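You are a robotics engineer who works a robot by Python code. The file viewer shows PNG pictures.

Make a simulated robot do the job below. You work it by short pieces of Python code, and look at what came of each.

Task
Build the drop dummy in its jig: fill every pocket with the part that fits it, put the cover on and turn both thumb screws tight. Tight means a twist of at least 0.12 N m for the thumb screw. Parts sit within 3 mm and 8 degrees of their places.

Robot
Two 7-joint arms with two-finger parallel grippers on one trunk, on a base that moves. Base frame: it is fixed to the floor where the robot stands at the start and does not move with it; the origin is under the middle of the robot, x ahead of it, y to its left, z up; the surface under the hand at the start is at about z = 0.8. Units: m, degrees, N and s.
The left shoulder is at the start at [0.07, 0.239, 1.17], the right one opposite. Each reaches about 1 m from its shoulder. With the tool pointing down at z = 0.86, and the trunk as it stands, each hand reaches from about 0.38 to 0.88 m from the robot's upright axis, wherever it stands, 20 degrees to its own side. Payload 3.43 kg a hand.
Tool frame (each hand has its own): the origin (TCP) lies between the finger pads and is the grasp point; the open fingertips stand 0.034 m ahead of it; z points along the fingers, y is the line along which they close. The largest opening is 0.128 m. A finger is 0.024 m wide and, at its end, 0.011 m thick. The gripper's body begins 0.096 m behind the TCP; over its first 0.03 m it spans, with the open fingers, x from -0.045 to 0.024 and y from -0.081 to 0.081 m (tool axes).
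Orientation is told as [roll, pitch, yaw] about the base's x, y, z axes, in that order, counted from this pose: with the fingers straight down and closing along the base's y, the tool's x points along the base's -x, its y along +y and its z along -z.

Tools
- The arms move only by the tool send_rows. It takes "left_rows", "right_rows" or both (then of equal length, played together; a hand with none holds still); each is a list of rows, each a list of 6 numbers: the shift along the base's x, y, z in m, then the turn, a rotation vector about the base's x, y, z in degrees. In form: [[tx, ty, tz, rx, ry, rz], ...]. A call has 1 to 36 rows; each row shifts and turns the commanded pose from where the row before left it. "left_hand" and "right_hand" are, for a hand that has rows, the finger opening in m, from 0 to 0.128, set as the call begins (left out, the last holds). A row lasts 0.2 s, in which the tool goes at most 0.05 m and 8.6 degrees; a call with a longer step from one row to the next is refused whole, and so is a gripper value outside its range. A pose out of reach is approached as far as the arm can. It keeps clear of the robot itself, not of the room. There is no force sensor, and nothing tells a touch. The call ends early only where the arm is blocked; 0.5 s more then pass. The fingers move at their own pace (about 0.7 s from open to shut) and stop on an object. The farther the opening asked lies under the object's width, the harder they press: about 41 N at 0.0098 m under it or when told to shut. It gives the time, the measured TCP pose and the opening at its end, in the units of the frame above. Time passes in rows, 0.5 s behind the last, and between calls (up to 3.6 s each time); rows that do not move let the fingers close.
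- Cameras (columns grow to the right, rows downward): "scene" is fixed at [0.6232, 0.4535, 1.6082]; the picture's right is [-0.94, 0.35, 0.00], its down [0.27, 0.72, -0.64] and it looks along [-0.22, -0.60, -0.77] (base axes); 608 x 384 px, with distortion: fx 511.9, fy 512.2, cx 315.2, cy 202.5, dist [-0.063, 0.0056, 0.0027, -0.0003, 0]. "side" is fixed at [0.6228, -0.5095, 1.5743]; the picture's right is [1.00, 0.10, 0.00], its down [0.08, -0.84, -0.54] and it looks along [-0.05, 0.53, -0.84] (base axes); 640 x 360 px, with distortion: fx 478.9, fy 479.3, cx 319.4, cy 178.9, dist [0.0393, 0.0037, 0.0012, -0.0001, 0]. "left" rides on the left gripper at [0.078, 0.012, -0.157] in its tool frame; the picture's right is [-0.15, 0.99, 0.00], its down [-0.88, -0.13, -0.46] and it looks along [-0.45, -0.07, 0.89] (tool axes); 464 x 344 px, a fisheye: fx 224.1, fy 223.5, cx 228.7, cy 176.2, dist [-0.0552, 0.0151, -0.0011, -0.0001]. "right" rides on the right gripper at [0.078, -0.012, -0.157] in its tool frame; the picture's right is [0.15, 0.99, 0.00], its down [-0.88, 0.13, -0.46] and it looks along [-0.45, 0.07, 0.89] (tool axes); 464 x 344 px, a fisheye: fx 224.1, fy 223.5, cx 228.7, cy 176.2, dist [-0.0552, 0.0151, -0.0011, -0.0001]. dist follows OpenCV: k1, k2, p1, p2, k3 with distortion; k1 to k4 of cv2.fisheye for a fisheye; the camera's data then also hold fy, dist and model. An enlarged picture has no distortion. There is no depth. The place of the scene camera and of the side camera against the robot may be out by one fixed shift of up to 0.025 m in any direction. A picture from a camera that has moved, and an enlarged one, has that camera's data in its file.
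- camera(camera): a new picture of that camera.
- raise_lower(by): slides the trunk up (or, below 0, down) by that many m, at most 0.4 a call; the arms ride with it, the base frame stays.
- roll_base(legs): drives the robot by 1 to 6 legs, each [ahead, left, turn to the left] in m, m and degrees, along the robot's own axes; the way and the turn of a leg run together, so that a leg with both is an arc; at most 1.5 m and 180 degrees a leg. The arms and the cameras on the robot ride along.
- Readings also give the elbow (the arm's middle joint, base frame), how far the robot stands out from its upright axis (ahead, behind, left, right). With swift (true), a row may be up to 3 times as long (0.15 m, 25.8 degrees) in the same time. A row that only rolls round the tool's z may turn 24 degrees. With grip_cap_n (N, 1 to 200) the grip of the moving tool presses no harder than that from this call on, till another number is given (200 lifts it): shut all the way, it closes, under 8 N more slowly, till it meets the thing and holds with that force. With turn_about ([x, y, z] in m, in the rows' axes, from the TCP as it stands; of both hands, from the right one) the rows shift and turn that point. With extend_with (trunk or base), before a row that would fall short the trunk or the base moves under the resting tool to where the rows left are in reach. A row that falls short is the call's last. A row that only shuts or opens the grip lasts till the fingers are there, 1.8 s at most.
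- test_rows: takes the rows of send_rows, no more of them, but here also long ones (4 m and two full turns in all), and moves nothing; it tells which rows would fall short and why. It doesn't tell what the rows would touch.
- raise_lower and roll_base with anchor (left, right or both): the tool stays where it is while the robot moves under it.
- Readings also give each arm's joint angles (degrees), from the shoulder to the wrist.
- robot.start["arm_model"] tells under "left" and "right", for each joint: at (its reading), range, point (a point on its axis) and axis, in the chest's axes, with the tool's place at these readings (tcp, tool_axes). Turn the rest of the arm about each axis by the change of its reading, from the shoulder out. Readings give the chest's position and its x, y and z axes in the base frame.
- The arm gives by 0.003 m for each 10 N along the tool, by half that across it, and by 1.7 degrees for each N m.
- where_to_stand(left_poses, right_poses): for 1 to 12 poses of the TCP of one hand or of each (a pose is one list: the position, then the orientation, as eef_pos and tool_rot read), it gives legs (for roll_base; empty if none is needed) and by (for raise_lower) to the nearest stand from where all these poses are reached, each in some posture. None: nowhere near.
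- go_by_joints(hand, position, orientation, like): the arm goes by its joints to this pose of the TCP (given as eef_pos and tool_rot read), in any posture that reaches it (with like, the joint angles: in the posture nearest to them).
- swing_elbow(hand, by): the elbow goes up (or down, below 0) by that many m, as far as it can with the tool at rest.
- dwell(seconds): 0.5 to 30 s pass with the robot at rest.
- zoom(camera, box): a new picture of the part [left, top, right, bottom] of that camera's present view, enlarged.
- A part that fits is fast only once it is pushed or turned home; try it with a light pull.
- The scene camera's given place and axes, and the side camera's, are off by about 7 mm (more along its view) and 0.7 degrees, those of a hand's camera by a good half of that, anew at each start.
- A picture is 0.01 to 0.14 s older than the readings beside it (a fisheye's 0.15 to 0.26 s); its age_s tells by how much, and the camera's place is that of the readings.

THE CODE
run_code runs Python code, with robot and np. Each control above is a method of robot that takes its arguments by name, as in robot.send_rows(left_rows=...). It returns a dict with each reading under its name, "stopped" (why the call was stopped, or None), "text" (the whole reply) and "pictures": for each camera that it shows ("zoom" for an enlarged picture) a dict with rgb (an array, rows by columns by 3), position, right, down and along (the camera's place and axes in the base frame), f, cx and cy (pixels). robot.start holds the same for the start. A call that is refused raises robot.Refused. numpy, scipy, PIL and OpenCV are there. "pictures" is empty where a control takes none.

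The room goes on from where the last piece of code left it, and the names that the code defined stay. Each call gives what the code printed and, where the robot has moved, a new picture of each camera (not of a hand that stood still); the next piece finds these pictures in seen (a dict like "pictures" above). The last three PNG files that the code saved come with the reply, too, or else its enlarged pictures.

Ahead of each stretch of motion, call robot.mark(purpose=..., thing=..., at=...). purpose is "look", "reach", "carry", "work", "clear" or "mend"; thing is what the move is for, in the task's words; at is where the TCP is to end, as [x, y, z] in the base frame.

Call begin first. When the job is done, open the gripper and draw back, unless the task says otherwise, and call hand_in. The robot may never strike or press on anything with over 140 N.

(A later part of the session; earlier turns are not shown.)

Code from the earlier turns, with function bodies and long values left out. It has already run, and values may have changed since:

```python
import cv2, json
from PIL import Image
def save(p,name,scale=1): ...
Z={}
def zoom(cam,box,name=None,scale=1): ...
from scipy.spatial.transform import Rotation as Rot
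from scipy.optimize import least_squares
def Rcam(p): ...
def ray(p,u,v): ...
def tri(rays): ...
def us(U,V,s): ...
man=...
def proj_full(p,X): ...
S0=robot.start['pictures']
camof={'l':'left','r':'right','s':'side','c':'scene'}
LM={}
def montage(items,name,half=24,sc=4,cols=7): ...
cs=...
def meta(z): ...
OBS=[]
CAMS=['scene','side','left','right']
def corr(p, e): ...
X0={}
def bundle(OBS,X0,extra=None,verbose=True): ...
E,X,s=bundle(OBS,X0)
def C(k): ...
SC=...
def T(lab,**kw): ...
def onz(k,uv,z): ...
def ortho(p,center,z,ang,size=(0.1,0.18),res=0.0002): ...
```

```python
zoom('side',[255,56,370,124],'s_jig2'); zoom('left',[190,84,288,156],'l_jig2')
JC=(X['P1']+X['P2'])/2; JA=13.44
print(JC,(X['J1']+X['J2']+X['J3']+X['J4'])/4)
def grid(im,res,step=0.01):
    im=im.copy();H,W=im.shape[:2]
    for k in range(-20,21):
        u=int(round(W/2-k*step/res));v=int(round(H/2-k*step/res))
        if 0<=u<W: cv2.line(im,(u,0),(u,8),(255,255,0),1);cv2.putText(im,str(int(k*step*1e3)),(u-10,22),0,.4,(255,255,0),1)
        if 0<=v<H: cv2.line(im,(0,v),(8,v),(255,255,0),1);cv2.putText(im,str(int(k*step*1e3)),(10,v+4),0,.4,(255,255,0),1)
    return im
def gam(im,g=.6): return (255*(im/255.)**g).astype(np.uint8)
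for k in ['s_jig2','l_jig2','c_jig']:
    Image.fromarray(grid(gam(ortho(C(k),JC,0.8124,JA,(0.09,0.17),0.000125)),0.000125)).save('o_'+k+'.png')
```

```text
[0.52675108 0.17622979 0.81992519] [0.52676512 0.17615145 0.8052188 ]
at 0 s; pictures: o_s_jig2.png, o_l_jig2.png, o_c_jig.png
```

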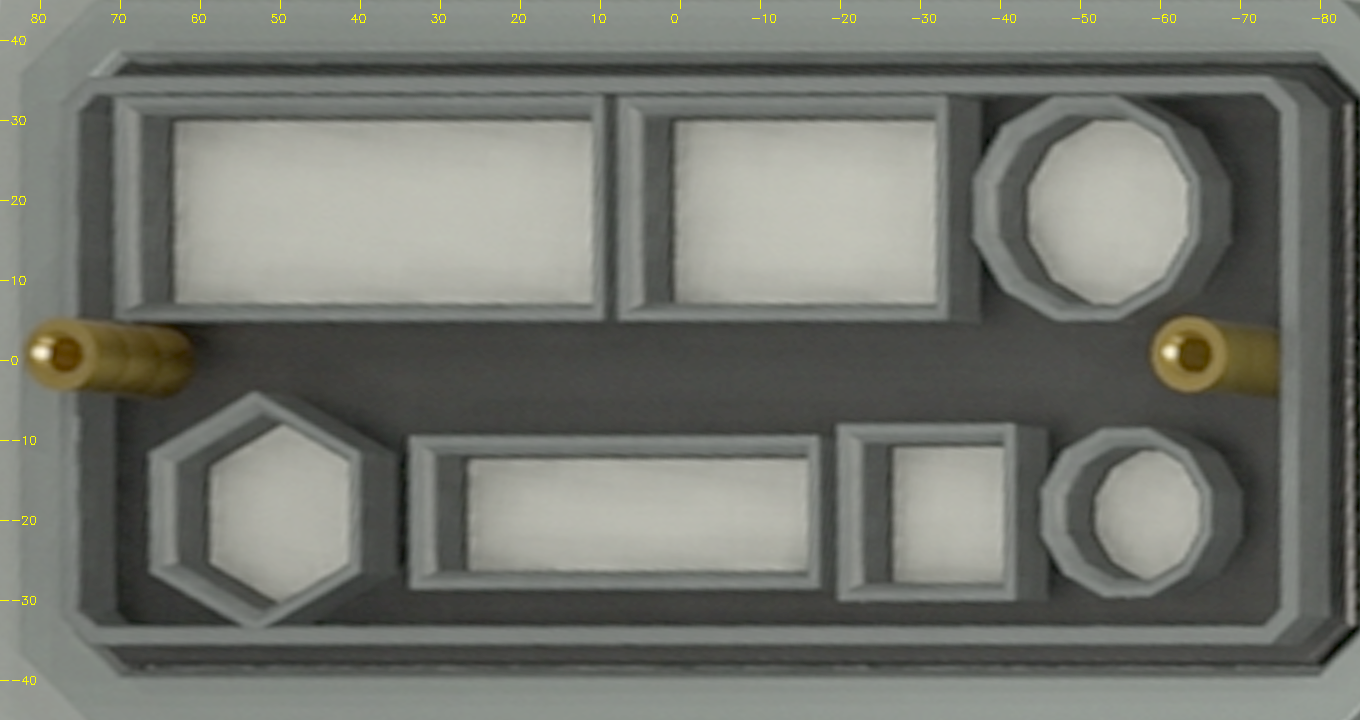

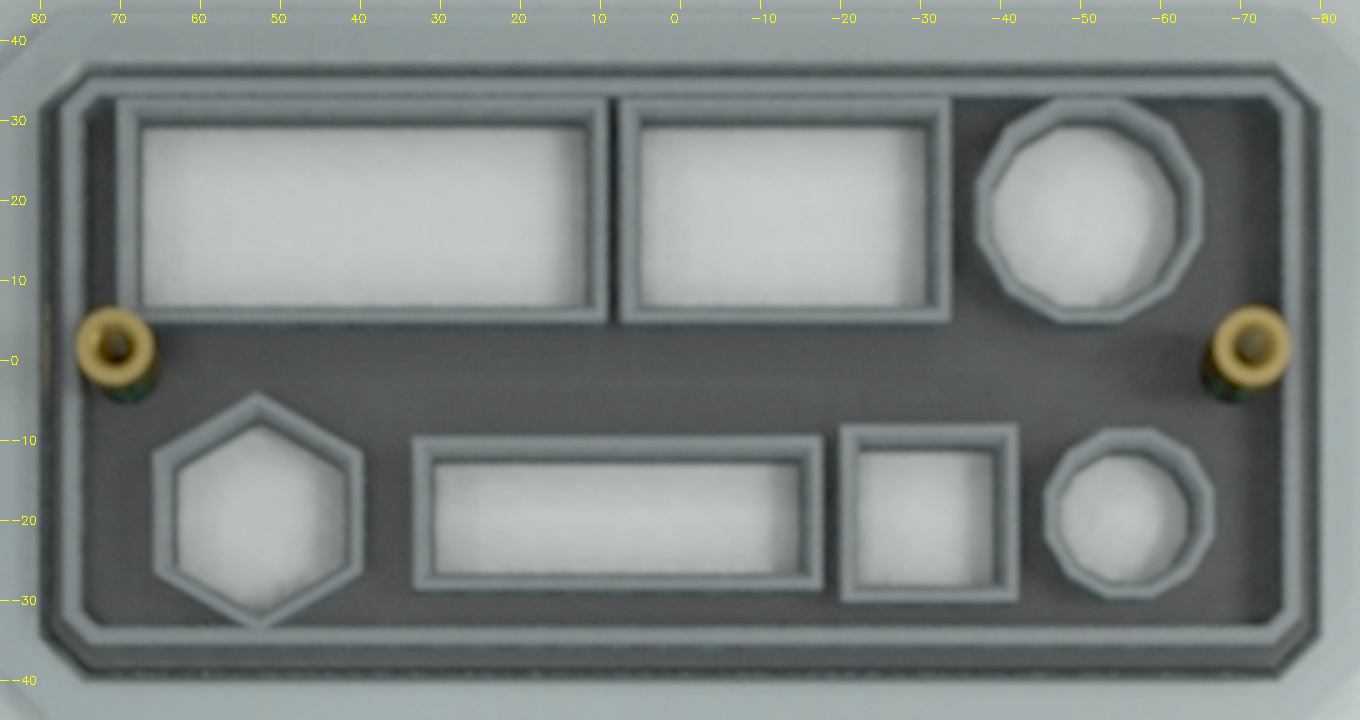

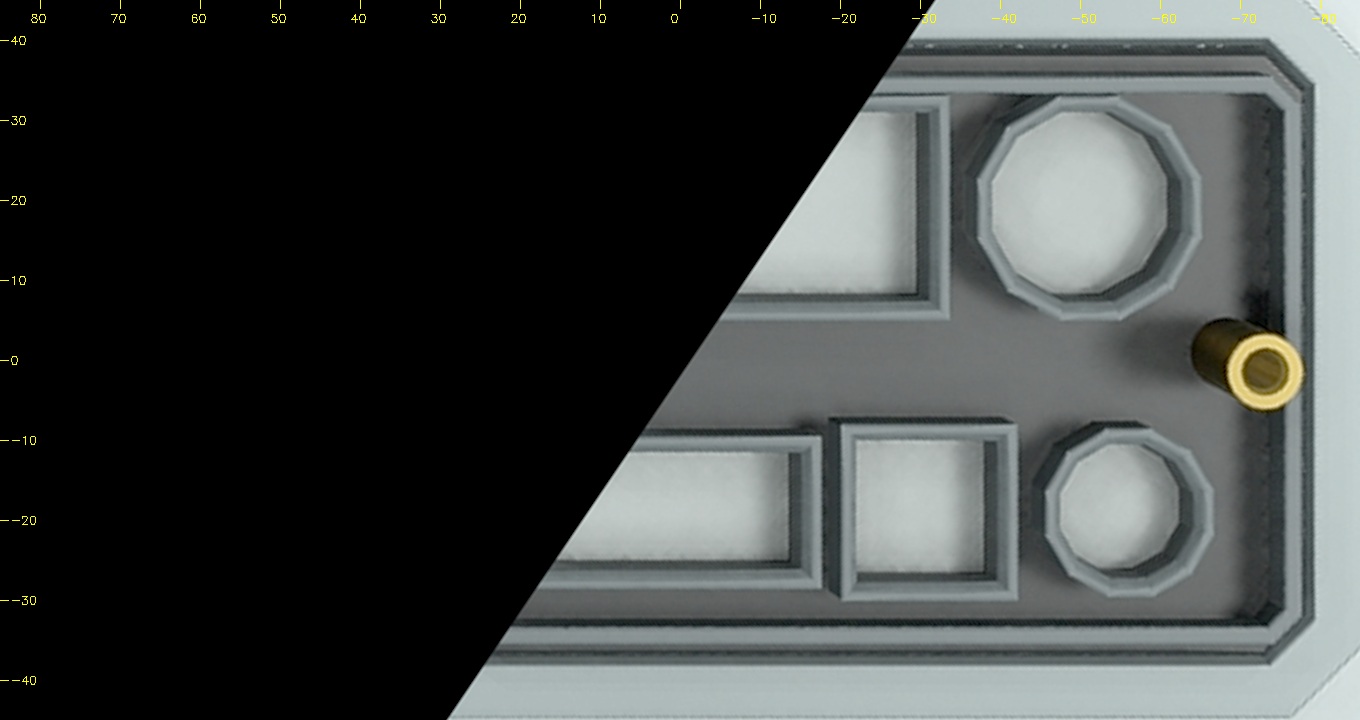

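```python
PK=dict(blue=(19,40),green=(19,-13),big=(19,-51),hex=(-19,53),bar=(-19,8),red=(-19,-31),small=(-19,-56))
rough=dict(blue=(0.6573,-0.0455,0.813,-20.2+90),green=(0.7267,-0.1084,0.813,-48.5+90),big=(0.7214,-0.0384,0.8135,0),hex=(0.6438,-0.1162,0.8138,0),bar=(0.6823,-0.1884,0.8134,6.6),red=(0.5057,-0.0382,0.8135,30),small=(0.6566,-0.2511,0.8135,0),sA=(0.7353,-0.1806,0.8236,0),sB=(0.7467,-0.229,0.8236,0))
def zoom_at(cam,P,full,k=6):
    p=corr(full,E[cam]); uv=proj_full(p,P); h,w=full['rgb'].shape[:2]; bw,bh=w/2/k,h/2/k
    uv=np.clip(uv,[bw,bh],[w-bw,h-bh])
    return robot.zoom(camera=cam,box=[uv[0]-bw,uv[1]-bh,uv[0]+bw,uv[1]+bh])['pictures']['zoom']
PZ={}
for n,r in rough.items():
    for cam in ['side','scene']: PZ[n,cam]=zoom_at(cam,r[:3],S0[cam])
def sheet(ns,size,name):
    rows=[]
    for cam in ['side','scene']:
        rows.append(np.hstack([gam(ortho(corr(PZ[n,cam],E[cam]),rough[n],rough[n][2],rough[n][3],size,0.000125),.8) for n in ns]))
    Image.fromarray(np.vstack(rows)).save(name)
sheet(['blue','green','bar'],(0.04,0.065),'p1.png')
sheet(['big','hex','red','small','sA','sB'],(0.035,0.035),'p2.png')
a=zoom('right',[90,125,190,225]);b=zoom('right',[270,140,370,240]);Z['r_fL']=a;Z['r_fR']=b
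c=zoom('side',[160,135,250,235]);d=zoom('scene',[215,10,305,115]);Z['s_f']=c;Z['c_f']=d
im=np.zeros((464+384,1280,3),np.uint8);im[:464,:464]=gam(a['rgb']);im[:464,464:928]=gam(b['rgb'])
im[464:464+c['rgb'].shape[0],:640]=gam(c['rgb']);im[464:464+d['rgb'].shape[0],640:640+608]=gam(d['rgb'])
Image.fromarray(im).save('f.png')
```

```text
at 0 s; pictures: p1.png, p2.png, f.png
```

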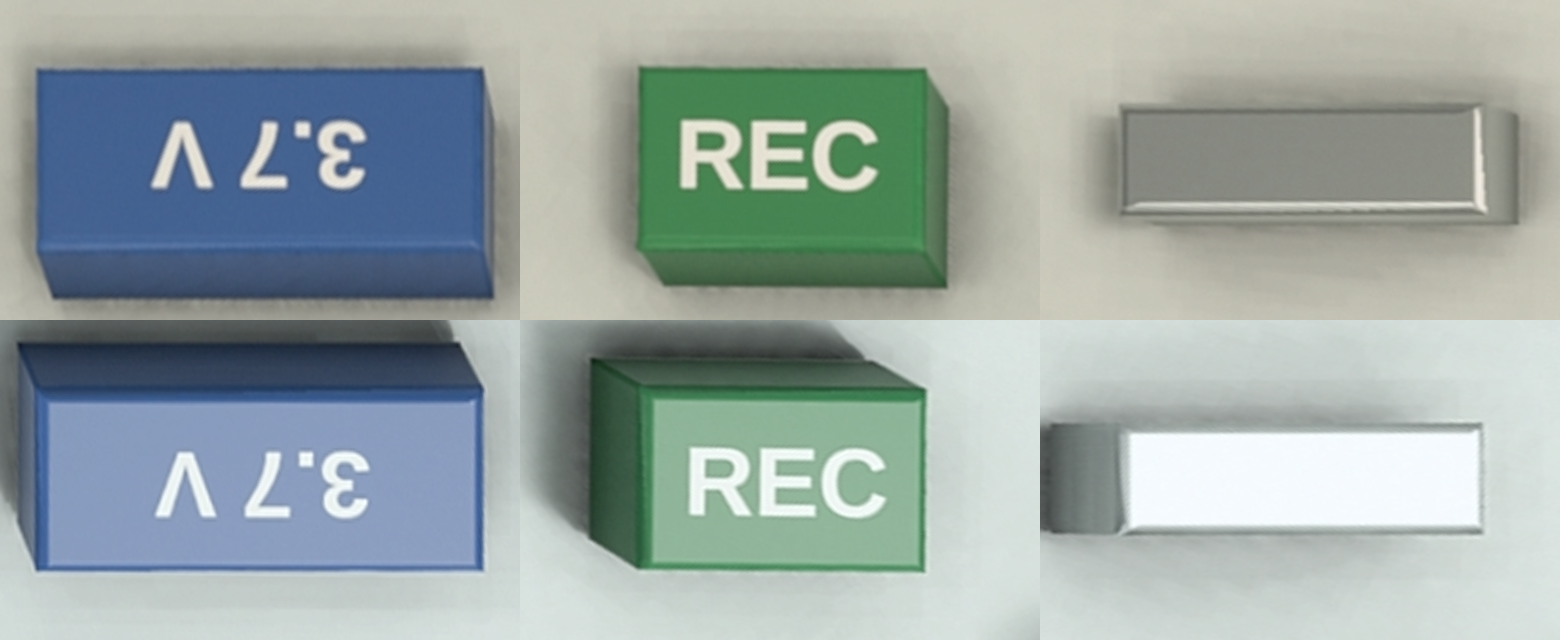

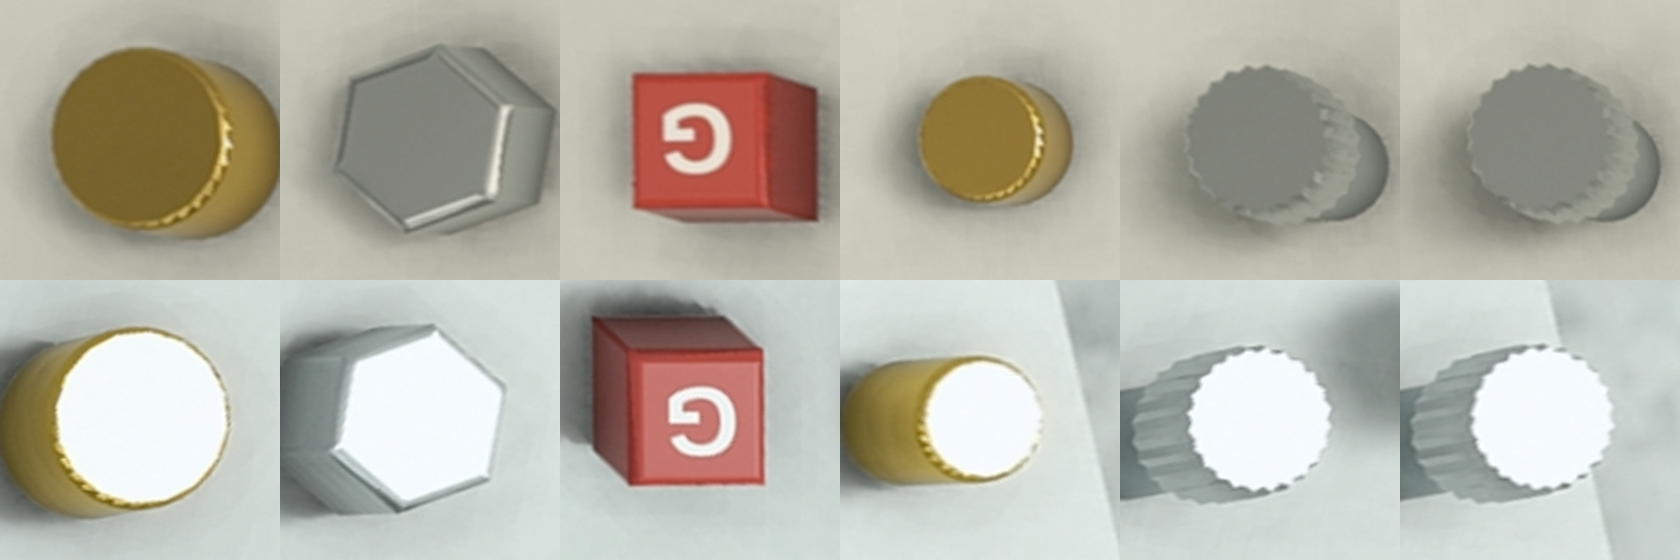

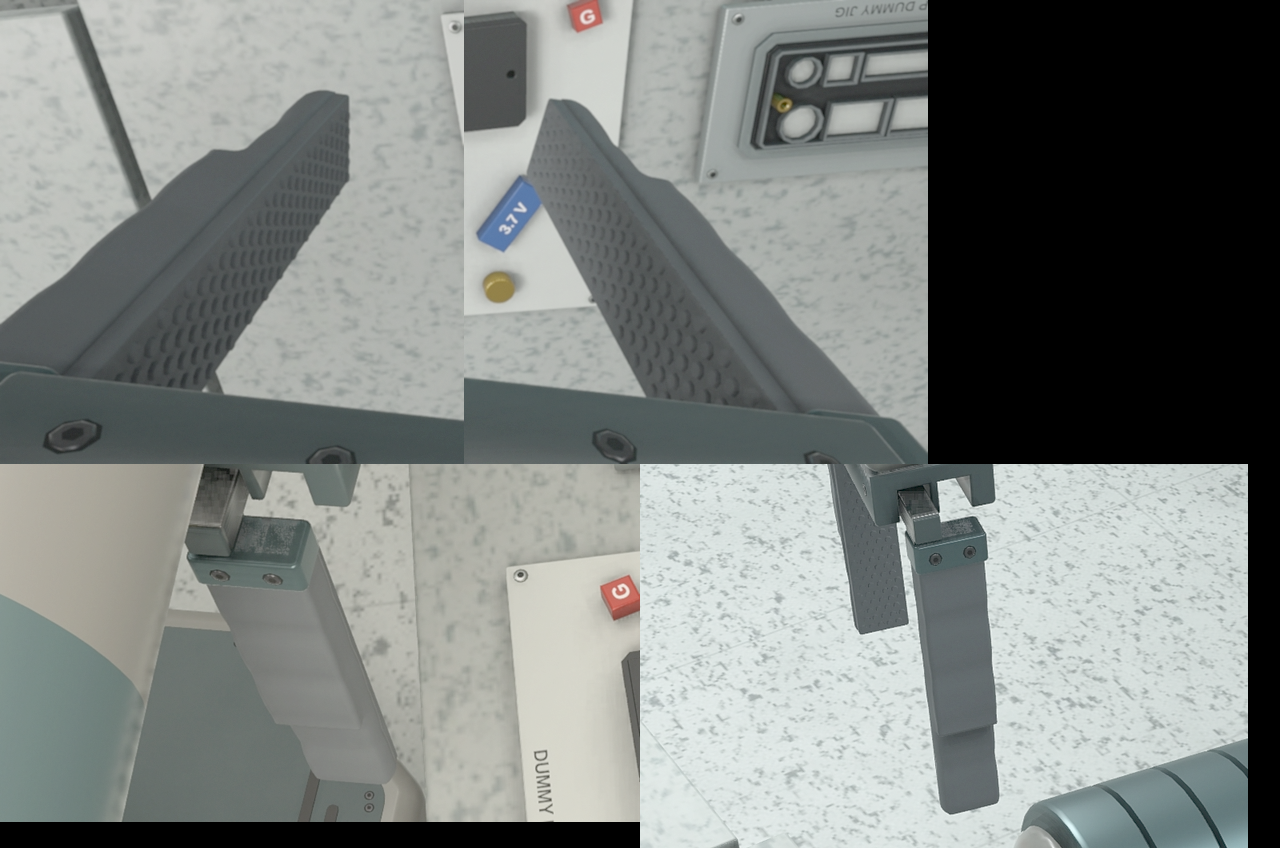

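```python
R0=np.diag([-1.,1,-1])
def Rtool(rpy): return Rot.from_euler('xyz',rpy,degrees=True).as_matrix()@R0
def pose(r,h): return np.array(r[h+'_eef_pos']),Rtool(r[h+'_tool_rot']),r[h+'_width']
def pad(r,h,sx,sy,hw=0.012):
    p,R,w=pose(r,h); return p+R@np.array([sx*hw,sy*w/2,0.034])
items=[];FK=[]
for h,cam,sys_ in [('right','right',(-1,1)),('left','left',(-1,1)),('right','scene',(-1,)),('left','side',(1,))]:
    for sy in sys_:
        z=zoom_at(cam,pad(robot.start,h,0,sy),S0[cam])
        for sx in (1,-1):
            uv=proj_full(corr(z,E[cam]),pad(robot.start,h,sx,sy)); z2_=dict(z);z2_['rgb']=gam(z['rgb'])
            items.append((f'{h[0]} {cam} {sx} {sy}',z2_,uv));FK.append((h,cam,sx,sy,meta(z),uv))
montage(items,'m.png',half=48,sc=3,cols=4)
```

```text
at 0 s; pictures: m.png
```

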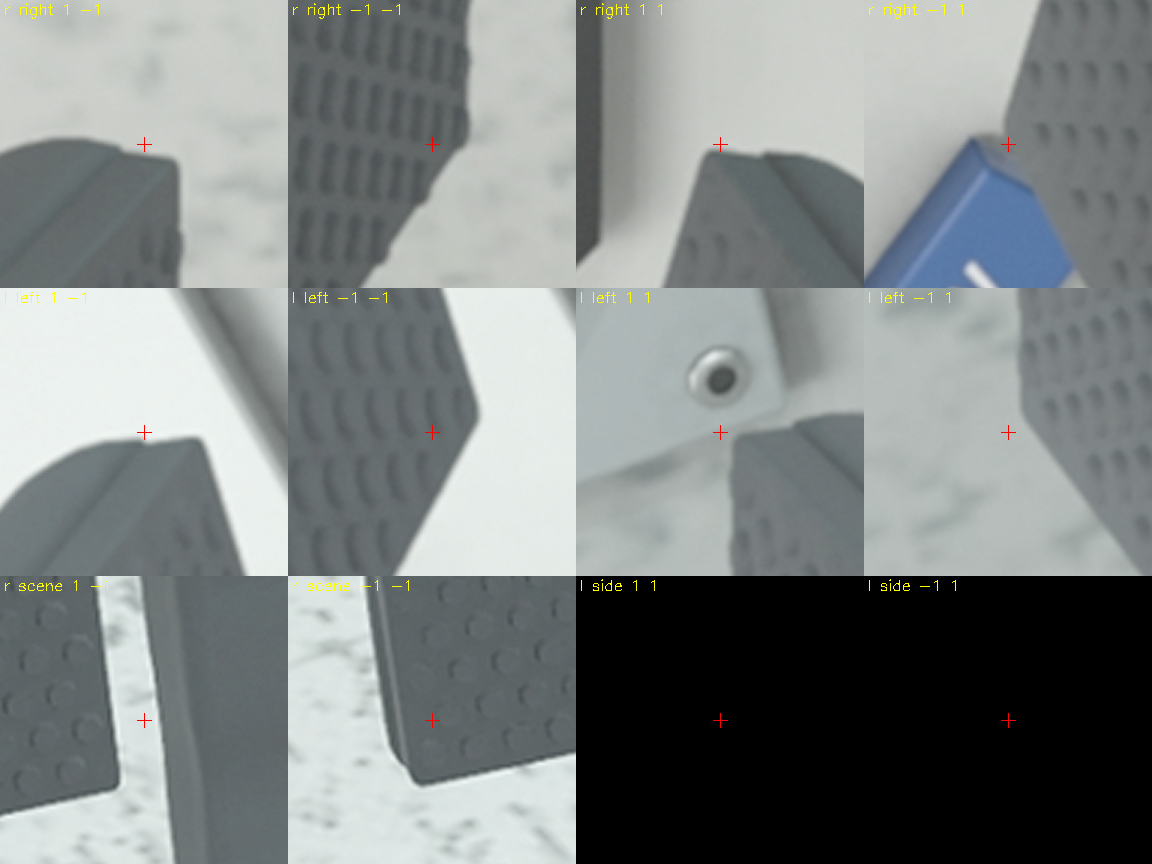

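```python
pc=[(179,159),(469,140),(707,150),(1003,128),(202,436),(480,415),(732,436),(1022,412),(121,789),(417,788)]
FOBS=[]
for i,(h,cam,sx,sy,m,uv) in enumerate(FK[:10]):
    FOBS.append((h,0,cam,sx,sy,m,uv+(np.array(pc[i])-[144+288*(i%4),144+288*(i//4)])/3))
RD={0:robot.start}
cmd={h:dict(p=np.array(robot.start[h+'_eef_pos']),R=Rtool(robot.start[h+'_tool_rot']),yaw=0.) for h in('left','right')}
def smooth_path(pts,r=0.03):
    pts=[np.array(p,float) for p in pts]; out=[pts[0]]
    for i in range(1,len(pts)-1):
        a,b,c=pts[i-1],pts[i],pts[i+1]
        la,lc=np.linalg.norm(a-b),np.linalg.norm(c-b)
        p0=b+(a-b)/la*min(r,la*(.5 if i>1 else .8)); p2=b+(c-b)/lc*min(r,lc*(.5 if i<len(pts)-2 else .8))
        for t in np.linspace(0,1,15): out.append((1-t)**2*p0+2*t*(1-t)*b+t*t*p2)
    out.append(pts[-1]); return np.array(out)
def plan(h,pts,yaw=None,n=None,v=0.035,r=0.03,turn=(0.0,1.0),tilt=(0,0)):
    c=cmd[h]; P=smooth_path([c['p']]+list(pts),r)
    s=np.r_[0,np.cumsum(np.linalg.norm(np.diff(P,axis=0),axis=1))]; L=s[-1]
    yaw=c['yaw'] if yaw is None else yaw
    dy=yaw-c['yaw']
    if n is None: n=int(max(2,np.ceil(L/v*1.35),np.ceil(abs(dy)/8.0*1.4/(turn[1]-turn[0]))))
    t=np.arange(n+1)/n; w=np.minimum(1,np.minimum(t[:-1]+.5/n,1-t[:-1]-.5/n)/.25); u=np.r_[0,np.cumsum(w)]/w.sum()
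    Q=np.array([np.interp(u*L,s,P[:,k]) for k in range(3)]).T
    a=np.clip((u-turn[0])/(turn[1]-turn[0]),0,1)
    Rt=Rtool([tilt[0],tilt[1],yaw]); Rz=lambda d:Rot.from_euler('z',d,degrees=True).as_matrix()
    rest=Rot.from_matrix(Rz(dy).T@Rt@c['R'].T).as_rotvec()
    Rs=[Rz(dy*k)@Rot.from_rotvec(rest*k).as_matrix()@c['R'] for k in a]
    rows=[list(map(float,np.r_[Q[i+1]-Q[i],np.degrees(Rot.from_matrix(Rs[i+1]@Rs[i].T).as_rotvec())])) for i in range(n)]
    return rows,dict(p=Q[-1],R=Rs[-1],yaw=yaw)
def report(r,hs=('right',)):
    for h in hs:
        print(h,'t',r['t'],'pos',r[h+'_eef_pos'],'err mm',((np.array(r[h+'_eef_pos'])-cmd[h]['p'])*1e3).round(1),'rot',r[h+'_tool_rot'],'w',r[h+'_width'],'j',r[h+'_joint angles'],'stopped',r['stopped'])
def go(pts,yaw=None,hand=None,cap=None,**kw):
    global last
    rows,new=plan('right',pts,yaw,**kw); a={}
    if hand is not None: a['right_hand']=hand
    if cap is not None: a['grip_cap_n']=cap
    last=robot.send_rows(right_rows=rows,**a); cmd['right']=new; report(last); return last
rr,nr=plan('right',[[0.6573,-0.0455,0.898]],-20.2,n=12)
lr,nl=plan('left',[[0.44,0.52,1.08]],0,n=12)
print(np.round(rr,3)); print(robot.test_rows(left_rows=lr,right_rows=rr)['text'])
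```

```text
[[ 3.000e-03  3.000e-03 -4.000e-03 -0.000e+00 -2.000e-03 -3.740e-01]
 [ 1.000e-02  1.000e-02 -1.300e-02 -0.000e+00 -6.000e-03 -1.122e+00]
 [ 1.700e-02  1.600e-02 -2.200e-02 -0.000e+00 -9.000e-03 -1.870e+00]
 [ 2.000e-02  2.000e-02 -2.700e-02 -1.000e-03 -1.100e-02 -2.244e+00]
 [ 2.000e-02  2.000e-02 -2.700e-02 -1.000e-03 -1.100e-02 -2.244e+00]
 [ 2.000e-02  2.000e-02 -2.700e-02 -2.000e-03 -1.100e-02 -2.244e+00]
 [ 2.000e-02  2.000e-02 -2.700e-02 -2.000e-03 -1.100e-02 -2.244e+00]
 [ 2.000e-02  2.000e-02 -2.700e-02 -3.000e-03 -1.100e-02 -2.244e+00]
 [ 2.000e-02  2.000e-02 -2.700e-02 -3.000e-03 -1.100e-02 -2.244e+00]
 [ 1.700e-02  1.600e-02 -2.200e-02 -3.000e-03 -9.000e-03 -1.870e+00]
 [ 1.000e-02  1.000e-02 -1.300e-02 -2.000e-03 -5.000e-03 -1.122e+00]
 [ 3.000e-03  3.000e-03 -4.000e-03 -1.000e-03 -2.000e-03 -3.740e-01]]
every row is in reach
at 0 s; pictures: scene, side
```

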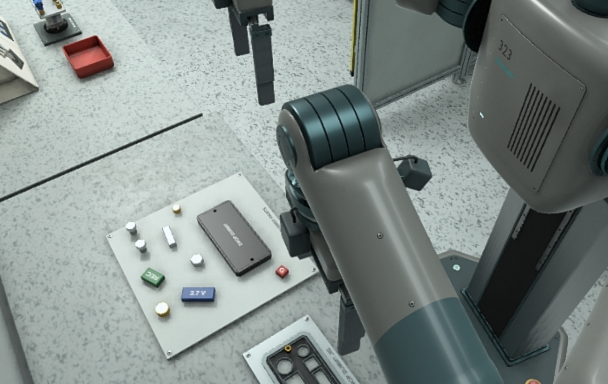

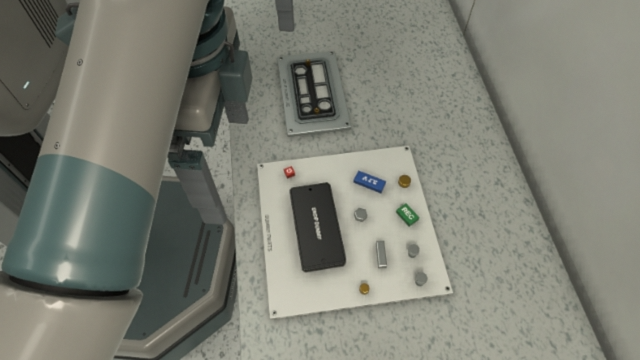

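```python
def jig(a,b,z):
    t=np.radians(JA); return np.array([JC[0]+(a*np.cos(t)-b*np.sin(t))*1e-3,JC[1]+(a*np.sin(t)+b*np.cos(t))*1e-3,z])
def test(seq):
    p=cmd['right']['p'];y=cmd['right']['yaw'];rows=[]
    for q,yy in seq:
        rows.append([*map(float,np.array(q)-p),0,0,float(yy-y)]);p=np.array(q);y=yy
    print(robot.test_rows(right_rows=rows)['text'])
test([([.6573,-.0455,.845],-20),(jig(19,40,.85),-76.6),([.7267,-.108,.845],-48.5),(jig(-19,53,.85),13.4),([.7467,-.229,.85],-30),(jig(0,70,.86),-30)])
for b in (70,-70):
    test([([.6573,-.0455,.845],-20),(jig(0,b,.86),0)]+[(jig(0,b,.86),y) for y in (20,40,60,80,100,120)])
    test([([.6573,-.0455,.845],-20),(jig(0,b,.86),-60)]+[(jig(0,b,.86),y) for y in (-120,-160,-180,-200,-220,-240,-260)])
```

```text
right hand would fall short: row 2, 3, 4, 5, 6 (row 2: the arm would meet the other arm; short by 0.067 m and 13.0 degrees; the last pose is in reach with the trunk moved by 0.1 m; with extend_with the robot looks for a place from which the rows are in reach)
right hand would fall short: row 2, 3, 4, 5, 6, 7, 8 (row 2: the arm would meet the other arm; short by 0.11 m and 7.0 degrees; the last pose is in reach with the trunk moved by 0.1 m; with extend_with the robot looks for a place from which the rows are in reach)
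right hand would fall short: row 2, 3, 4, 5, 6, 7, 8, 9 (row 2: the arm would meet the other arm; short by 0.111 m and 13.0 degrees; the last pose is in reach with the trunk moved by 0.1 m; with extend_with the robot looks for a place from which the rows are in reach)
right hand would fall short: row 2, 3, 4, 5, 6, 7, 8 (row 2: the arm would meet the other arm; short by 0.022 m and 2.0 degrees; the last pose is in reach with the trunk moved by 0.1 m; with extend_with the robot looks for a place from which the rows are in reach)
right hand would fall short: row 2, 3, 4, 5, 6, 7, 8, 9 (row 2: the arm would meet the other arm; short by 0.02 m and 4.0 degrees; the last pose is in reach with the trunk moved by 0.1 m; with extend_with the robot looks for a place from which the rows are in reach)
at 0 s; pictures: scene, side
```

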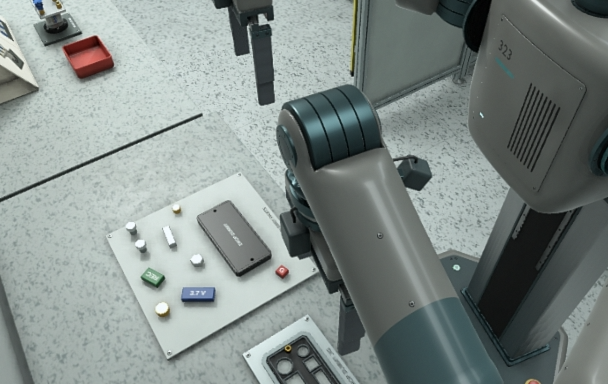

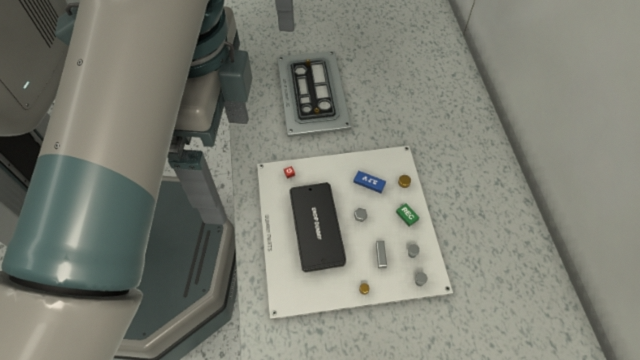

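```python
rr,nr=plan('right',[[0.6573,-0.0455,0.885]],-20.2,n=12)
lr,nl=plan('left',[[0.44,0.52,1.08]],0,n=12)
robot.mark(purpose='reach',thing='blue 3.7 V battery part',at=[0.6573,-0.0455,0.843])
last=robot.send_rows(left_rows=lr,right_rows=rr,right_hand=0.042)
cmd['right']=nr;cmd['left']=nl;report(last,('right','left'));RD[1]=last
print(last['text']);print(last['pictures'].keys())
```

```text
right t 3.7 pos [0.6561, -0.0437, 0.8859] err mm [-1.2  1.8  0.9] rot [0.0, -0.3, -20.0] w 0.0426 j [86.8, 18.1, -91.9, 84.6, -93.2, 86.7, -93.3] stopped None
left t 3.7 pos [0.4384, 0.5197, 1.0811] err mm [-1.6 -0.3  1.1] rot [0.1, 0.1, 0.0] w 0.1282 j [99.9, 82.4, -75.8, 113.0, -79.0, 111.4, -147.1] stopped None
t: 3.7
left_eef_pos: [0.4384, 0.5197, 1.0811]
left_tool_rot: [0.1, 0.1, 0.0]
left_width: 0.1282
left_joint angles: [99.9, 82.4, -75.8, 113.0, -79.0, 111.4, -147.1]
left_elbow: [0.1564, 0.6617, 1.1925]
right_eef_pos: [0.6561, -0.0437, 0.8859]
right_tool_rot: [0.0, -0.3, -20.0]
right_width: 0.0426
right_joint angles: [86.8, 18.1, -91.9, 84.6, -93.2, 86.7, -93.3]
right_elbow: [0.4872, -0.342, 1.1462]
left joints allow a turn about the tool's z of: [20.0, -320.0]
right joints allow a turn about the tool's z of: [260.0, -70.0]
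trunk travel left (down, up): [-0.65, 0.29]
robot x, y, heading: [0.0039, 0.0005, 0.1]
stands out: [0.705, 0.299, 0.735, 0.41]
chest position: [0.0042, 0.0008, 1.1679]
chest axes: [[1.0, 0.0, -0.0037], [-0.0001, 1.0, -0.0017], [0.0037, 0.0017, 1.0]]
dict_keys([])
at 4 s; pictures: scene, right, left, side
```

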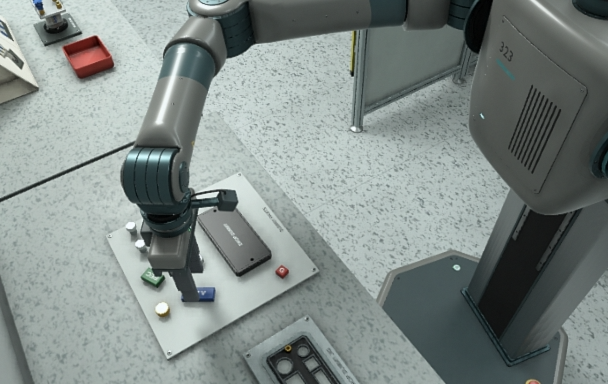

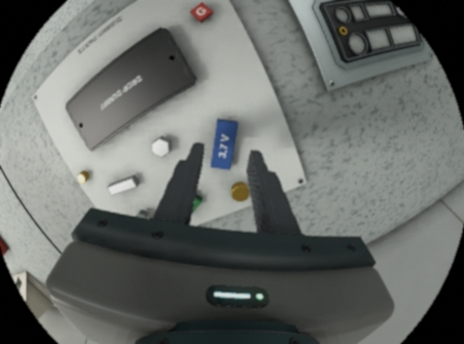

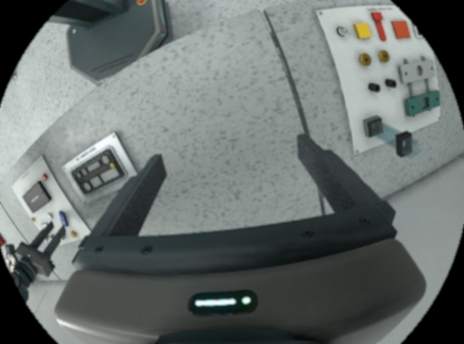

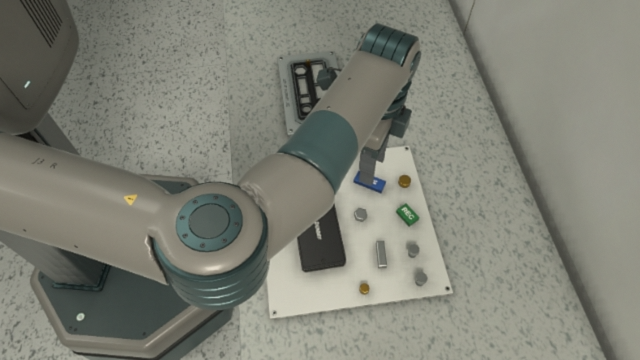

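```python
for k,v in seen.items():
    if k in('left','right'):
        p,R,w=pose(RD[1],k); print(k,R.T@(v['position']-p),np.round(R.T@Rcam(v),4).tolist())
        p,R,w=pose(RD[0],k); v=S0[k]; print(k,R.T@(v['position']-p),np.round(R.T@Rcam(v),4).tolist())
S1=dict(seen)
items=[];TMP=[]
for cam,ns in [('right',['T1','T2','T3','H1','H2','J1','J4','P1']),('left',['J1','J2','J3','J4','P1','P2','T2'])]:
    for n in ns:
        z=zoom_at(cam,X[n],S1[cam]);uv=proj_full(corr(z,E[cam]),X[n]);zz=dict(z);zz['rgb']=gam(z['rgb'],.7)
        items.append((cam+' '+n,zz,uv));TMP.append((cam,n,meta(z),uv))
montage(items,'m.png',half=48,sc=3,cols=5)
items=[];FK=[]
for h,cam,sys_ in [('right','right',(-1,1)),('right','scene',(-1,1)),('right','side',(-1,1))]:
    for sy in sys_:
        z=zoom_at(cam,pad(RD[1],h,0,sy),S1[cam])
        for sx in (1,-1):
            uv=proj_full(corr(z,E[cam]),pad(RD[1],h,sx,sy)); z2_=dict(z);z2_['rgb']=gam(z['rgb'])
            items.append((f'{h[0]} {cam} {sx} {sy}',z2_,uv));FK.append((h,cam,sx,sy,meta(z),uv))
montage(items,'m2.png',half=48,sc=3,cols=4)
```

```text
right [ 0.07694107 -0.01180452 -0.15500499] [[0.1475, -0.8799, -0.4516], [0.9891, 0.132, 0.0658], [0.0017, -0.4564, 0.8898]]
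right [ 0.07606762 -0.0117     -0.15326747] [[0.1458, -0.8809, -0.4504], [0.9893, 0.1301, 0.0658], [0.0006, -0.4551, 0.8904]]
left [ 0.07737582  0.01237568 -0.15794384] [[-0.1453, -0.8805, -0.4512], [0.9894, -0.1289, -0.067], [0.0009, -0.4561, 0.8899]]
left [ 0.07877494  0.01167481 -0.15744262] [[-0.1475, -0.8798, -0.4519], [0.9891, -0.1303, -0.0693], [0.0021, -0.4571, 0.8894]]
at 4 s; pictures: m.png, m2.png
```

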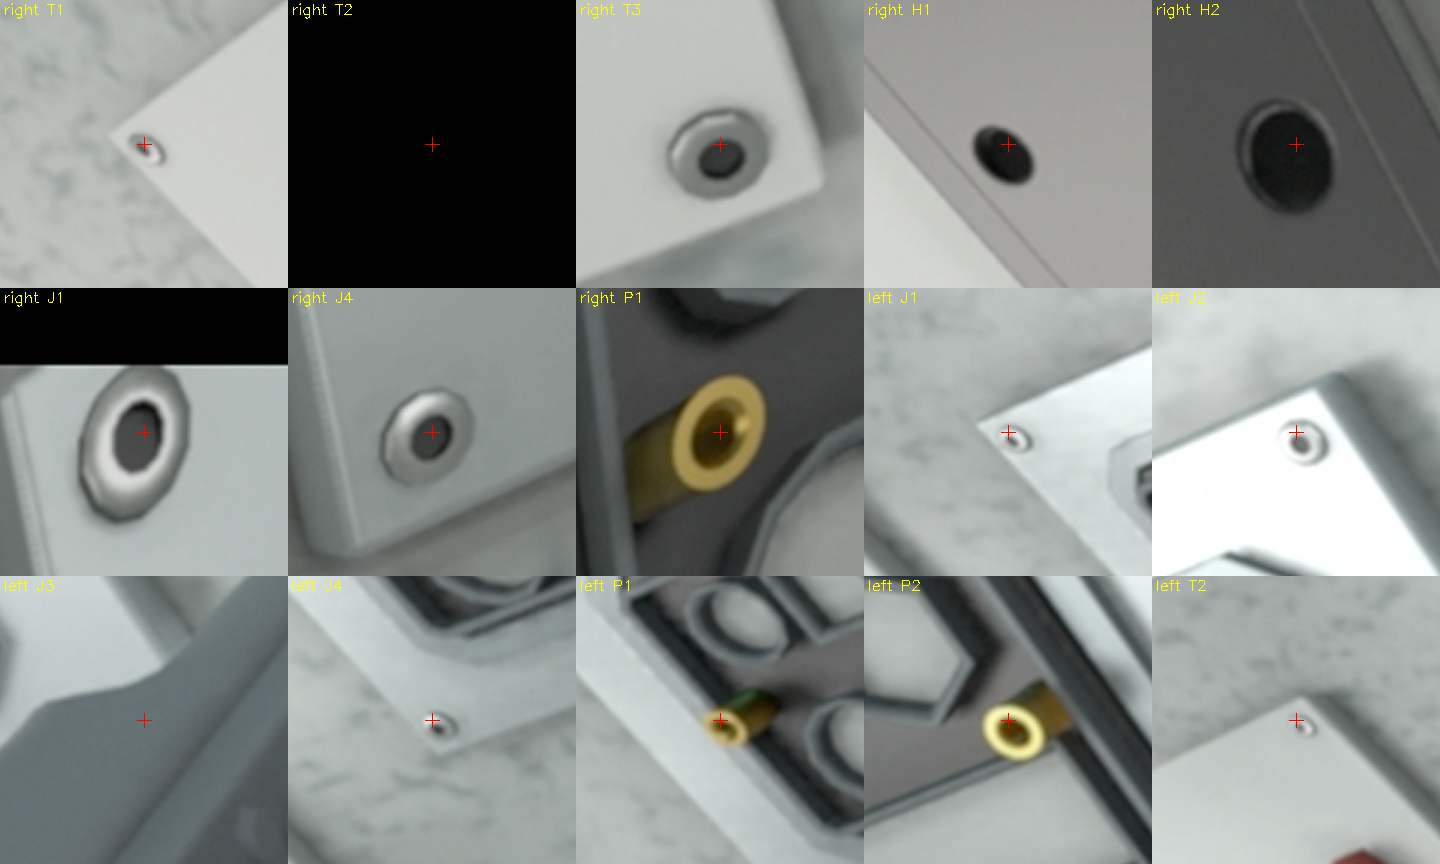

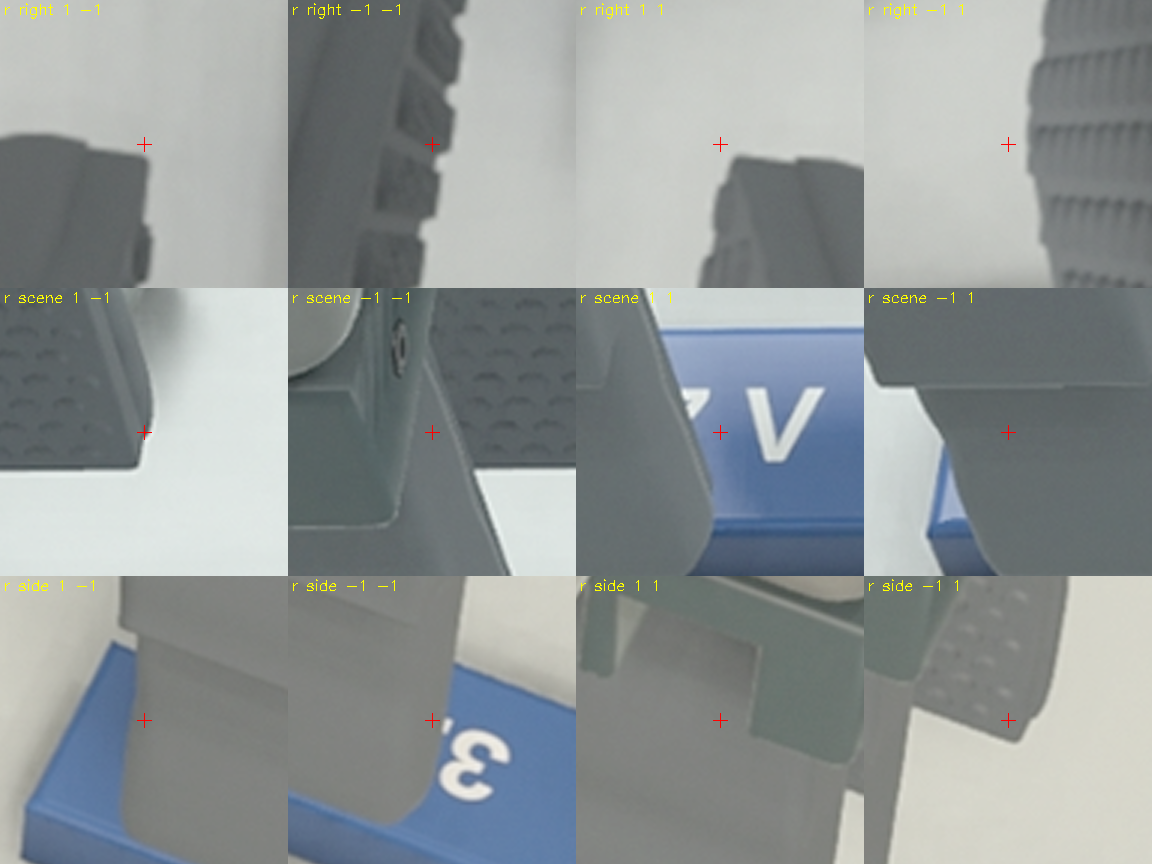

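```python
# general observation lists: (cam, view, intrinsics, name, uv, sigma)
G=[(c,0,m,n,uv,s) for c,v,m,n,uv,s in OBS]
pc={0:(146,148),2:(722,159),3:(1004,155),4:(1286,156),5:(138,437),6:(432,437),7:(719,433),8:(1014,439),9:(1302,443),11:(439,727),12:(727,727),13:(1014,732),14:(1303,726)}
for i,q in pc.items():
    cam,n,m,uv=TMP[i]; G.append((cam,1,m,n,uv+(np.array(q)-[144+288*(i%5),144+288*(i//5)])/3,0.6))
for i,q in {0:(149,156),2:(734,155),4:(138,469),11:(1020,743)}.items():
    h,cam,sx,sy,m,uv=FK[i]; FOBS.append((h,1,cam,sx,sy,m,uv+(np.array(q)-[144+288*(i%4),144+288*(i//4)])/3))
CAMP={0:{h:meta(S0[h]) for h in('left','right')},1:{h:meta(S1[h]) for h in('left','right')}}
def nomount(h):
    s=1 if h=='right' else -1
    R=np.array([[s*0.1467,-0.8802,-0.4513],[0.9892,s*0.1303,s*0.0670],[0.0,-0.4562,0.8899]]);U,_,Vt=np.linalg.svd(R)
    return np.array([0.078,-s*0.012,-0.157]),U@Vt
def withpose(m,pos,R):
    q={k:m[k] for k in m if k not in('position','right','down','along')};q['position']=pos;q['right'],q['down'],q['along']=R.T;return q
def handcam(m,h,tp,tR,e):
    mp,mR=nomount(h); return withpose(m,tp+tR@(mp+e[:3]),tR@mR@Rot.from_rotvec(e[3:]).as_matrix())
def pfast(q,P):
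    d=P-q['position'];z=d@q['along'];return np.array([q['cx']+q['f']*(d@q['right'])/z,q['cy']+q['f']*(d@q['down'])/z])
def bundle2(verbose=True):
    global E,X,TP,PADP
    names=sorted({o[3] for o in G}); views=sorted({(o[0],o[1]) for o in G if o[0] in('left','right')}|{(o[0],o[1]) for o in FOBS})
    n0=24+3*len(names); n1=n0+7*len(views)
    base={}
    for h,v in views: base[h,v]=pose(RD[v],h)
    def unpack(x):
        Ee={c:x[6*i:6*i+6] for i,c in enumerate(CAMS)};Xx={n:x[24+3*i:27+3*i] for i,n in enumerate(names)}
        Tp={}
        for i,k in enumerate(views):
            e=x[n0+7*i:n0+7*i+7];p,R,w=base[k];Tp[k]=(p+e[:3],Rot.from_rotvec(e[3:6]).as_matrix()@R,w+e[6],e)
        return Ee,Xx,Tp,x[n1:]
    def res(x):
        Ee,Xx,Tp,pp=unpack(x);r=[];cache={}
        def cam(c,v,m):
            k=(c,v if c in('left','right') else 0)
            if k not in cache: cache[k]=handcam(m,c,*Tp[c,v][:2],Ee[c]) if c in('left','right') else corr(m,Ee[c])
            q=dict(cache[k]);q['f'],q['cx'],q['cy']=m['f'],m['cx'],m['cy'];return q
        for c,v,m,n,uv,s in G: r+=list((pfast(cam(c,v,m),Xx[n])-uv)/s)
        for h,v,c,sx,sy,m,uv in FOBS:
            p,R,w,_=Tp[h,v];r+=list((pfast(cam(c,v,m),p+R@np.array([sx*pp[0],sy*(w/2+pp[1]),pp[2]]))-uv)/1.0)
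        for c in CAMS:
            sp,sr=(0.015,np.radians(.6)) if c in('scene','side') else (0.003,np.radians(.4))
            r+=list(Ee[c][:3]/sp)+list(Ee[c][3:]/sr)
        for (h,v),(p,R,w,e) in Tp.items():
            r+=list(e[:3]/0.001)+list(e[3:6]/np.radians(.15))+[e[6]/0.0003]
            mp,mR=nomount(h);cp=CAMP[v][h]
            r+=list((p+R@mp-cp['position'])/0.0012)+list(Rot.from_matrix(R@mR@Rcam(cp).T).as_rotvec()/np.radians(.15))
        r+=[(pp[0]-0.0115)/0.001,pp[1]/0.001,(pp[2]-0.034)/0.0005]
        for grp in (['J1','J2','J3','J4'],['T1','T2','T3','T4'],['P1','P2'],['H1','H2']):
            zz=np.array([Xx[g][2] for g in grp]); r+=list((zz-zz.mean())/0.0001)
        return np.array(r)
    x0=np.concatenate([E['scene'],E['side'],np.zeros(12)]+[X[n] for n in names]+[np.zeros(7*len(views)),[0.0115,0,0.034]])
    s=least_squares(res,x0,x_scale=1e-3,method='lm')
    E,X,TP,PADP=unpack(s.x); sd=np.sqrt(np.diag(np.linalg.inv(s.jac.T@s.jac)))
    if verbose:
        a=2*len(G);b=a+2*len(FOBS)
        print('rms',np.sqrt(np.mean(s.fun[:a]**2)).round(2),'max',np.abs(s.fun[:a]).max().round(2),'pads',s.fun[a:b].round(1),'prior max',np.abs(s.fun[b:]).max().round(1))
        for i,c in enumerate(CAMS): print(c,(E[c][:3]*1e3).round(1),np.degrees(E[c][3:]).round(2),'sd',(sd[6*i:6*i+3]*1e3).round(1),np.degrees(sd[6*i+3:6*i+6]).round(2))
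        for i,n in enumerate(names): print(n,X[n].round(4),(sd[24+3*i:27+3*i]*1e3).round(1))
        for k,(p,R,w,e) in TP.items(): print(k,p.round(4),(e[:3]*1e3).round(1),np.degrees(e[3:6]).round(2),round(e[6]*1e3,2))
        print('pad',(PADP*1e3).round(2),'P1P2',np.linalg.norm(X['P1']-X['P2']),'T',np.linalg.norm(X['T1']-X['T2']))
    return s
E0,X_0=dict(E),dict(X)
s=bundle2()
```

```text
rms 0.34 max 0.93 pads [ 0.4  0.3 -0.6 -1.  -0.2 -0.2 -0.2  0.3 -0.6 -0.5  0.1  0.   0.5 -0.3
 -0.2  0.7  0.1 -0.  -0.1  0.   0.4  0.4 -0.1  0.1 -0.6  0.2 -0.3 -0.4] prior max 2.3
scene [ 2.6 -2.3 14.7] [ 0.29 -0.14  0.43] sd [1.3 1.4 1.4] [0.08 0.08 0.06]
side [-9.4 10.  -2.5] [-0.37 -0.35  0.56] sd [1.6 1.3 1.5] [0.08 0.09 0.07]
left [-0.7 -2.2 -1.6] [-0.3   0.13  0.02] sd [0.6 0.5 0.8] [0.15 0.12 0.07]
right [ 3.5  0.3 -7. ] [-0.09  0.54  0.17] sd [0.4 0.4 0.6] [0.1  0.09 0.06]
H1 [ 0.5842 -0.213   0.8224] [0.6 0.6 0.8]
H2 [ 0.5477 -0.0781  0.8224] [0.5 0.5 0.8]
J1 [0.4935 0.0623 0.8107] [0.5 0.5 0.8]
J2 [0.4465 0.2604 0.8107] [0.6 0.6 0.8]
J3 [0.5572 0.2865 0.8108] [0.7 0.6 0.8]
J4 [0.6042 0.0886 0.8108] [0.6 0.5 0.8]
P1 [0.5415 0.1066 0.8255] [0.5 0.5 0.8]
P2 [0.5092 0.2424 0.8255] [0.6 0.5 0.8]
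T1 [ 0.5132 -0.3024  0.8088] [0.6 0.7 0.8]
T2 [ 0.4478 -0.0265  0.8088] [0.5 0.5 0.8]
T3 [0.7238 0.0389 0.8088] [0.6 0.5 0.8]
T4 [ 0.7892 -0.237   0.8088] [0.7 0.7 0.8]
('left', 0) [0.4979 0.1574 1.0764] [ 0.2 -0.2 -0.4] [-0.05 -0.05  0.02] -0.17
('left', 1) [0.4389 0.5202 1.0814] [0.5 0.5 0.3] [-0.03  0.01  0.08] 0.0
('right', 0) [ 0.4737 -0.2222  1.138 ] [ 0.7  0.4 -1.3] [ 0.06 -0.01  0.03] 0.04
('right', 1) [ 0.6559 -0.0444  0.8856] [-0.2 -0.7 -0.3] [-0.11  0.07  0.02] 0.16
pad [11.66  0.63 34.22] P1P2 0.13955880018389638 T 0.28354041346012865
at 4 s; pictures: none, as the robot has not moved
```

```python
def simil(A,B):
    A=np.array(A);B=np.array(B);ca,cb=A.mean(0),B.mean(0);U,S,Vt=np.linalg.svd((B-cb).T@(A-ca));D=np.diag([1,1,np.linalg.det(U@Vt)]);R=U@D@Vt
    k=(S*np.diag(D)).sum()/((A-ca)**2).sum();return (lambda p:cb+k*R@(np.array(p)-ca)),R,k
PART0=dict(blue=((0.6573,-0.0455,0.8135),-20.2),green=((0.7268,-0.1085,0.8138),-48.5),big=((0.7217,-0.0386,0.8137),0),hex=((0.6440,-0.1163,0.8140),-10.5),bar=((0.6824,-0.1886,0.8138),-83.4),red=((0.5057,-0.0380,0.8140),-60),small=((0.6567,-0.2513,0.8137),0),sA=((0.7355,-0.1805,0.8236),0),sB=((0.7469,-0.2291,0.8236),0))
def update():
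    global PART,JC,JA,ZRIM
    ns=sorted(X_0);f,R,k=simil([X_0[n] for n in ns],[X[n] for n in ns]);dy=np.degrees(Rot.from_matrix(R).as_rotvec())
    PART={n:(f(p),y+dy[2]) for n,(p,y) in PART0.items()}
    JC=(X['P1']+X['P2'])/2;JA=13.44+dy[2];ZRIM=f([0.5268,0.1762,0.8124])[2]
    print('rot',dy.round(3),k,'JC',JC.round(4),JA,'rim',ZRIM)
update()
for n,(p,y) in PART.items(): print(n,p.round(4),round(y,1))
def zat(k,uv,xy):
    o,d=ray(C(k),*us(*uv,SC[k])); t=((np.array(xy[:2])-o[:2])@d[:2])/(d[:2]@d[:2]); P=o+t*d; return round(P[2],4),round(np.linalg.norm(P[:2]-xy[:2])*1e3,2)
def corner(n,l,w):
    p,y=PART[n];t=np.radians(y);return p[:2]+l*np.array([np.cos(t),np.sin(t)])+w*np.array([-np.sin(t),np.cos(t)])
print('blue bottom',zat('s_p1',(238,172),corner('blue',-.028,-.0115)),zat('s_p1',(451,257),corner('blue',.028,-.0115)),zat('c_p1',(476,384),corner('blue',.028,.0115)),zat('c_p1',(738,381),corner('blue',-.028,.0115)))
print('green bottom',zat('s_p1',(663,511),corner('green',.018,-.0115)),zat('c_p1',(273,272),corner('green',-.018,.0115)))
print('bar bottom',zat('s_p2',(388,280),corner('bar',.023,-.007)),zat('c_p2',(460,439),corner('bar',-.023,.007)))
T('blue V tip',s_p1=(336,125),c_p1=(648,327))
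test([([.6573,-.0455,.845],-20),(jig(19,40,.855),-76.6),([.7267,-.108,.85],-48.5),(jig(-19,53,.855),13.4),([.7467,-.229,.85],-30),(jig(0,70,.86),-30)])
for b in (70,-70):
    test([(jig(0,b,.86),0)]+[(jig(0,b,.86),y) for y in (20,40,60,80,100,120)])
    test([(jig(0,b,.86),-60)]+[(jig(0,b,.86),y) for y in (-120,-160,-180,-200,-220,-240,-260)])
```

```text
rot [ 0.006  0.003 -0.092] 0.9978556590668821 JC [0.5253 0.1745 0.8255] 13.348201507198763 rim 0.8179235711237349
blue [ 0.6553 -0.047   0.819 ] -20.3
green [ 0.7245 -0.1099  0.8193] -48.6
big [ 0.7195 -0.0402  0.8192] -0.1
hex [ 0.6419 -0.1176  0.8195] -10.6
bar [ 0.6801 -0.1898  0.8193] -83.5
red [ 0.504  -0.0392  0.8195] -60.1
small [ 0.6543 -0.2523  0.8192] -0.1
sA [ 0.7331 -0.1818  0.829 ] -0.1
sB [ 0.7444 -0.2303  0.829 ] -0.1
blue bottom (np.float64(0.8088), np.float64(0.53)) (np.float64(0.8089), np.float64(0.03)) (np.float64(0.8083), np.float64(0.09)) (np.float64(0.8086), np.float64(0.04))
green bottom (np.float64(0.8095), np.float64(0.23)) (np.float64(0.8083), np.float64(0.2))
bar bottom (np.float64(0.8093), np.float64(0.26)) (np.float64(0.8081), np.float64(0.18))
blue V tip [647.9 -39.4 819.6] [0.27 0.27]
every row is in reach
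right hand would fall short: row 6, 7 (row 6: joint 7 at its end (1 is at the shoulder); short by 0.002 m and 17.0 degrees; another posture of the arm reaches the last pose; with extend_with the robot looks for a place from which the rows are in reach)
every row is in reach
right hand would fall short: row 6, 7 (row 6: joint 7 at its end (1 is at the shoulder); short by 0.001 m and 18.0 degrees; another posture of the arm reaches the last pose; with extend_with the robot looks for a place from which the rows are in reach)
every row is in reach
at 4 s; pictures: scene, side
```

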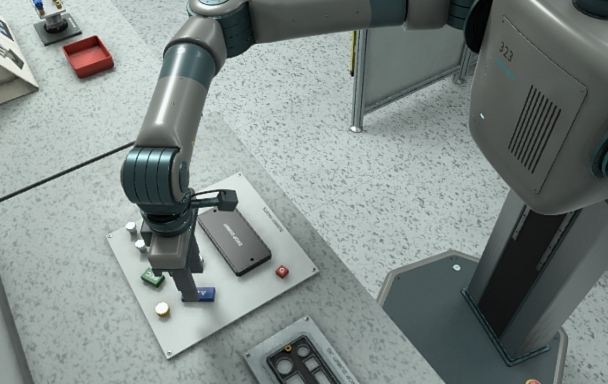

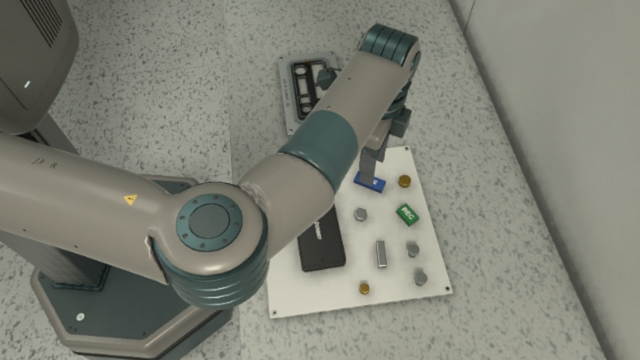

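```python
off=TP['right',1][0]-cmd['right']['p']; print(off)
ZG=0.848
tgt=np.r_[PART['blue'][0][:2],ZG]
robot.mark(purpose='reach',thing='blue 3.7 V battery part',at=tgt.tolist())
go([tgt-off],PART['blue'][1],n=4)
```

```text
[-0.00144704  0.00112019  0.00062134]
right t 4.9 pos [0.6525, -0.0475, 0.8468] err mm [-4.2  0.6 -0.6] rot [0.0, -0.3, -20.0] w 0.0426 j [83.9, 18.3, -93.4, 84.5, -95.7, 84.2, -93.3] stopped None
at 5 s; pictures: scene, right, side
```

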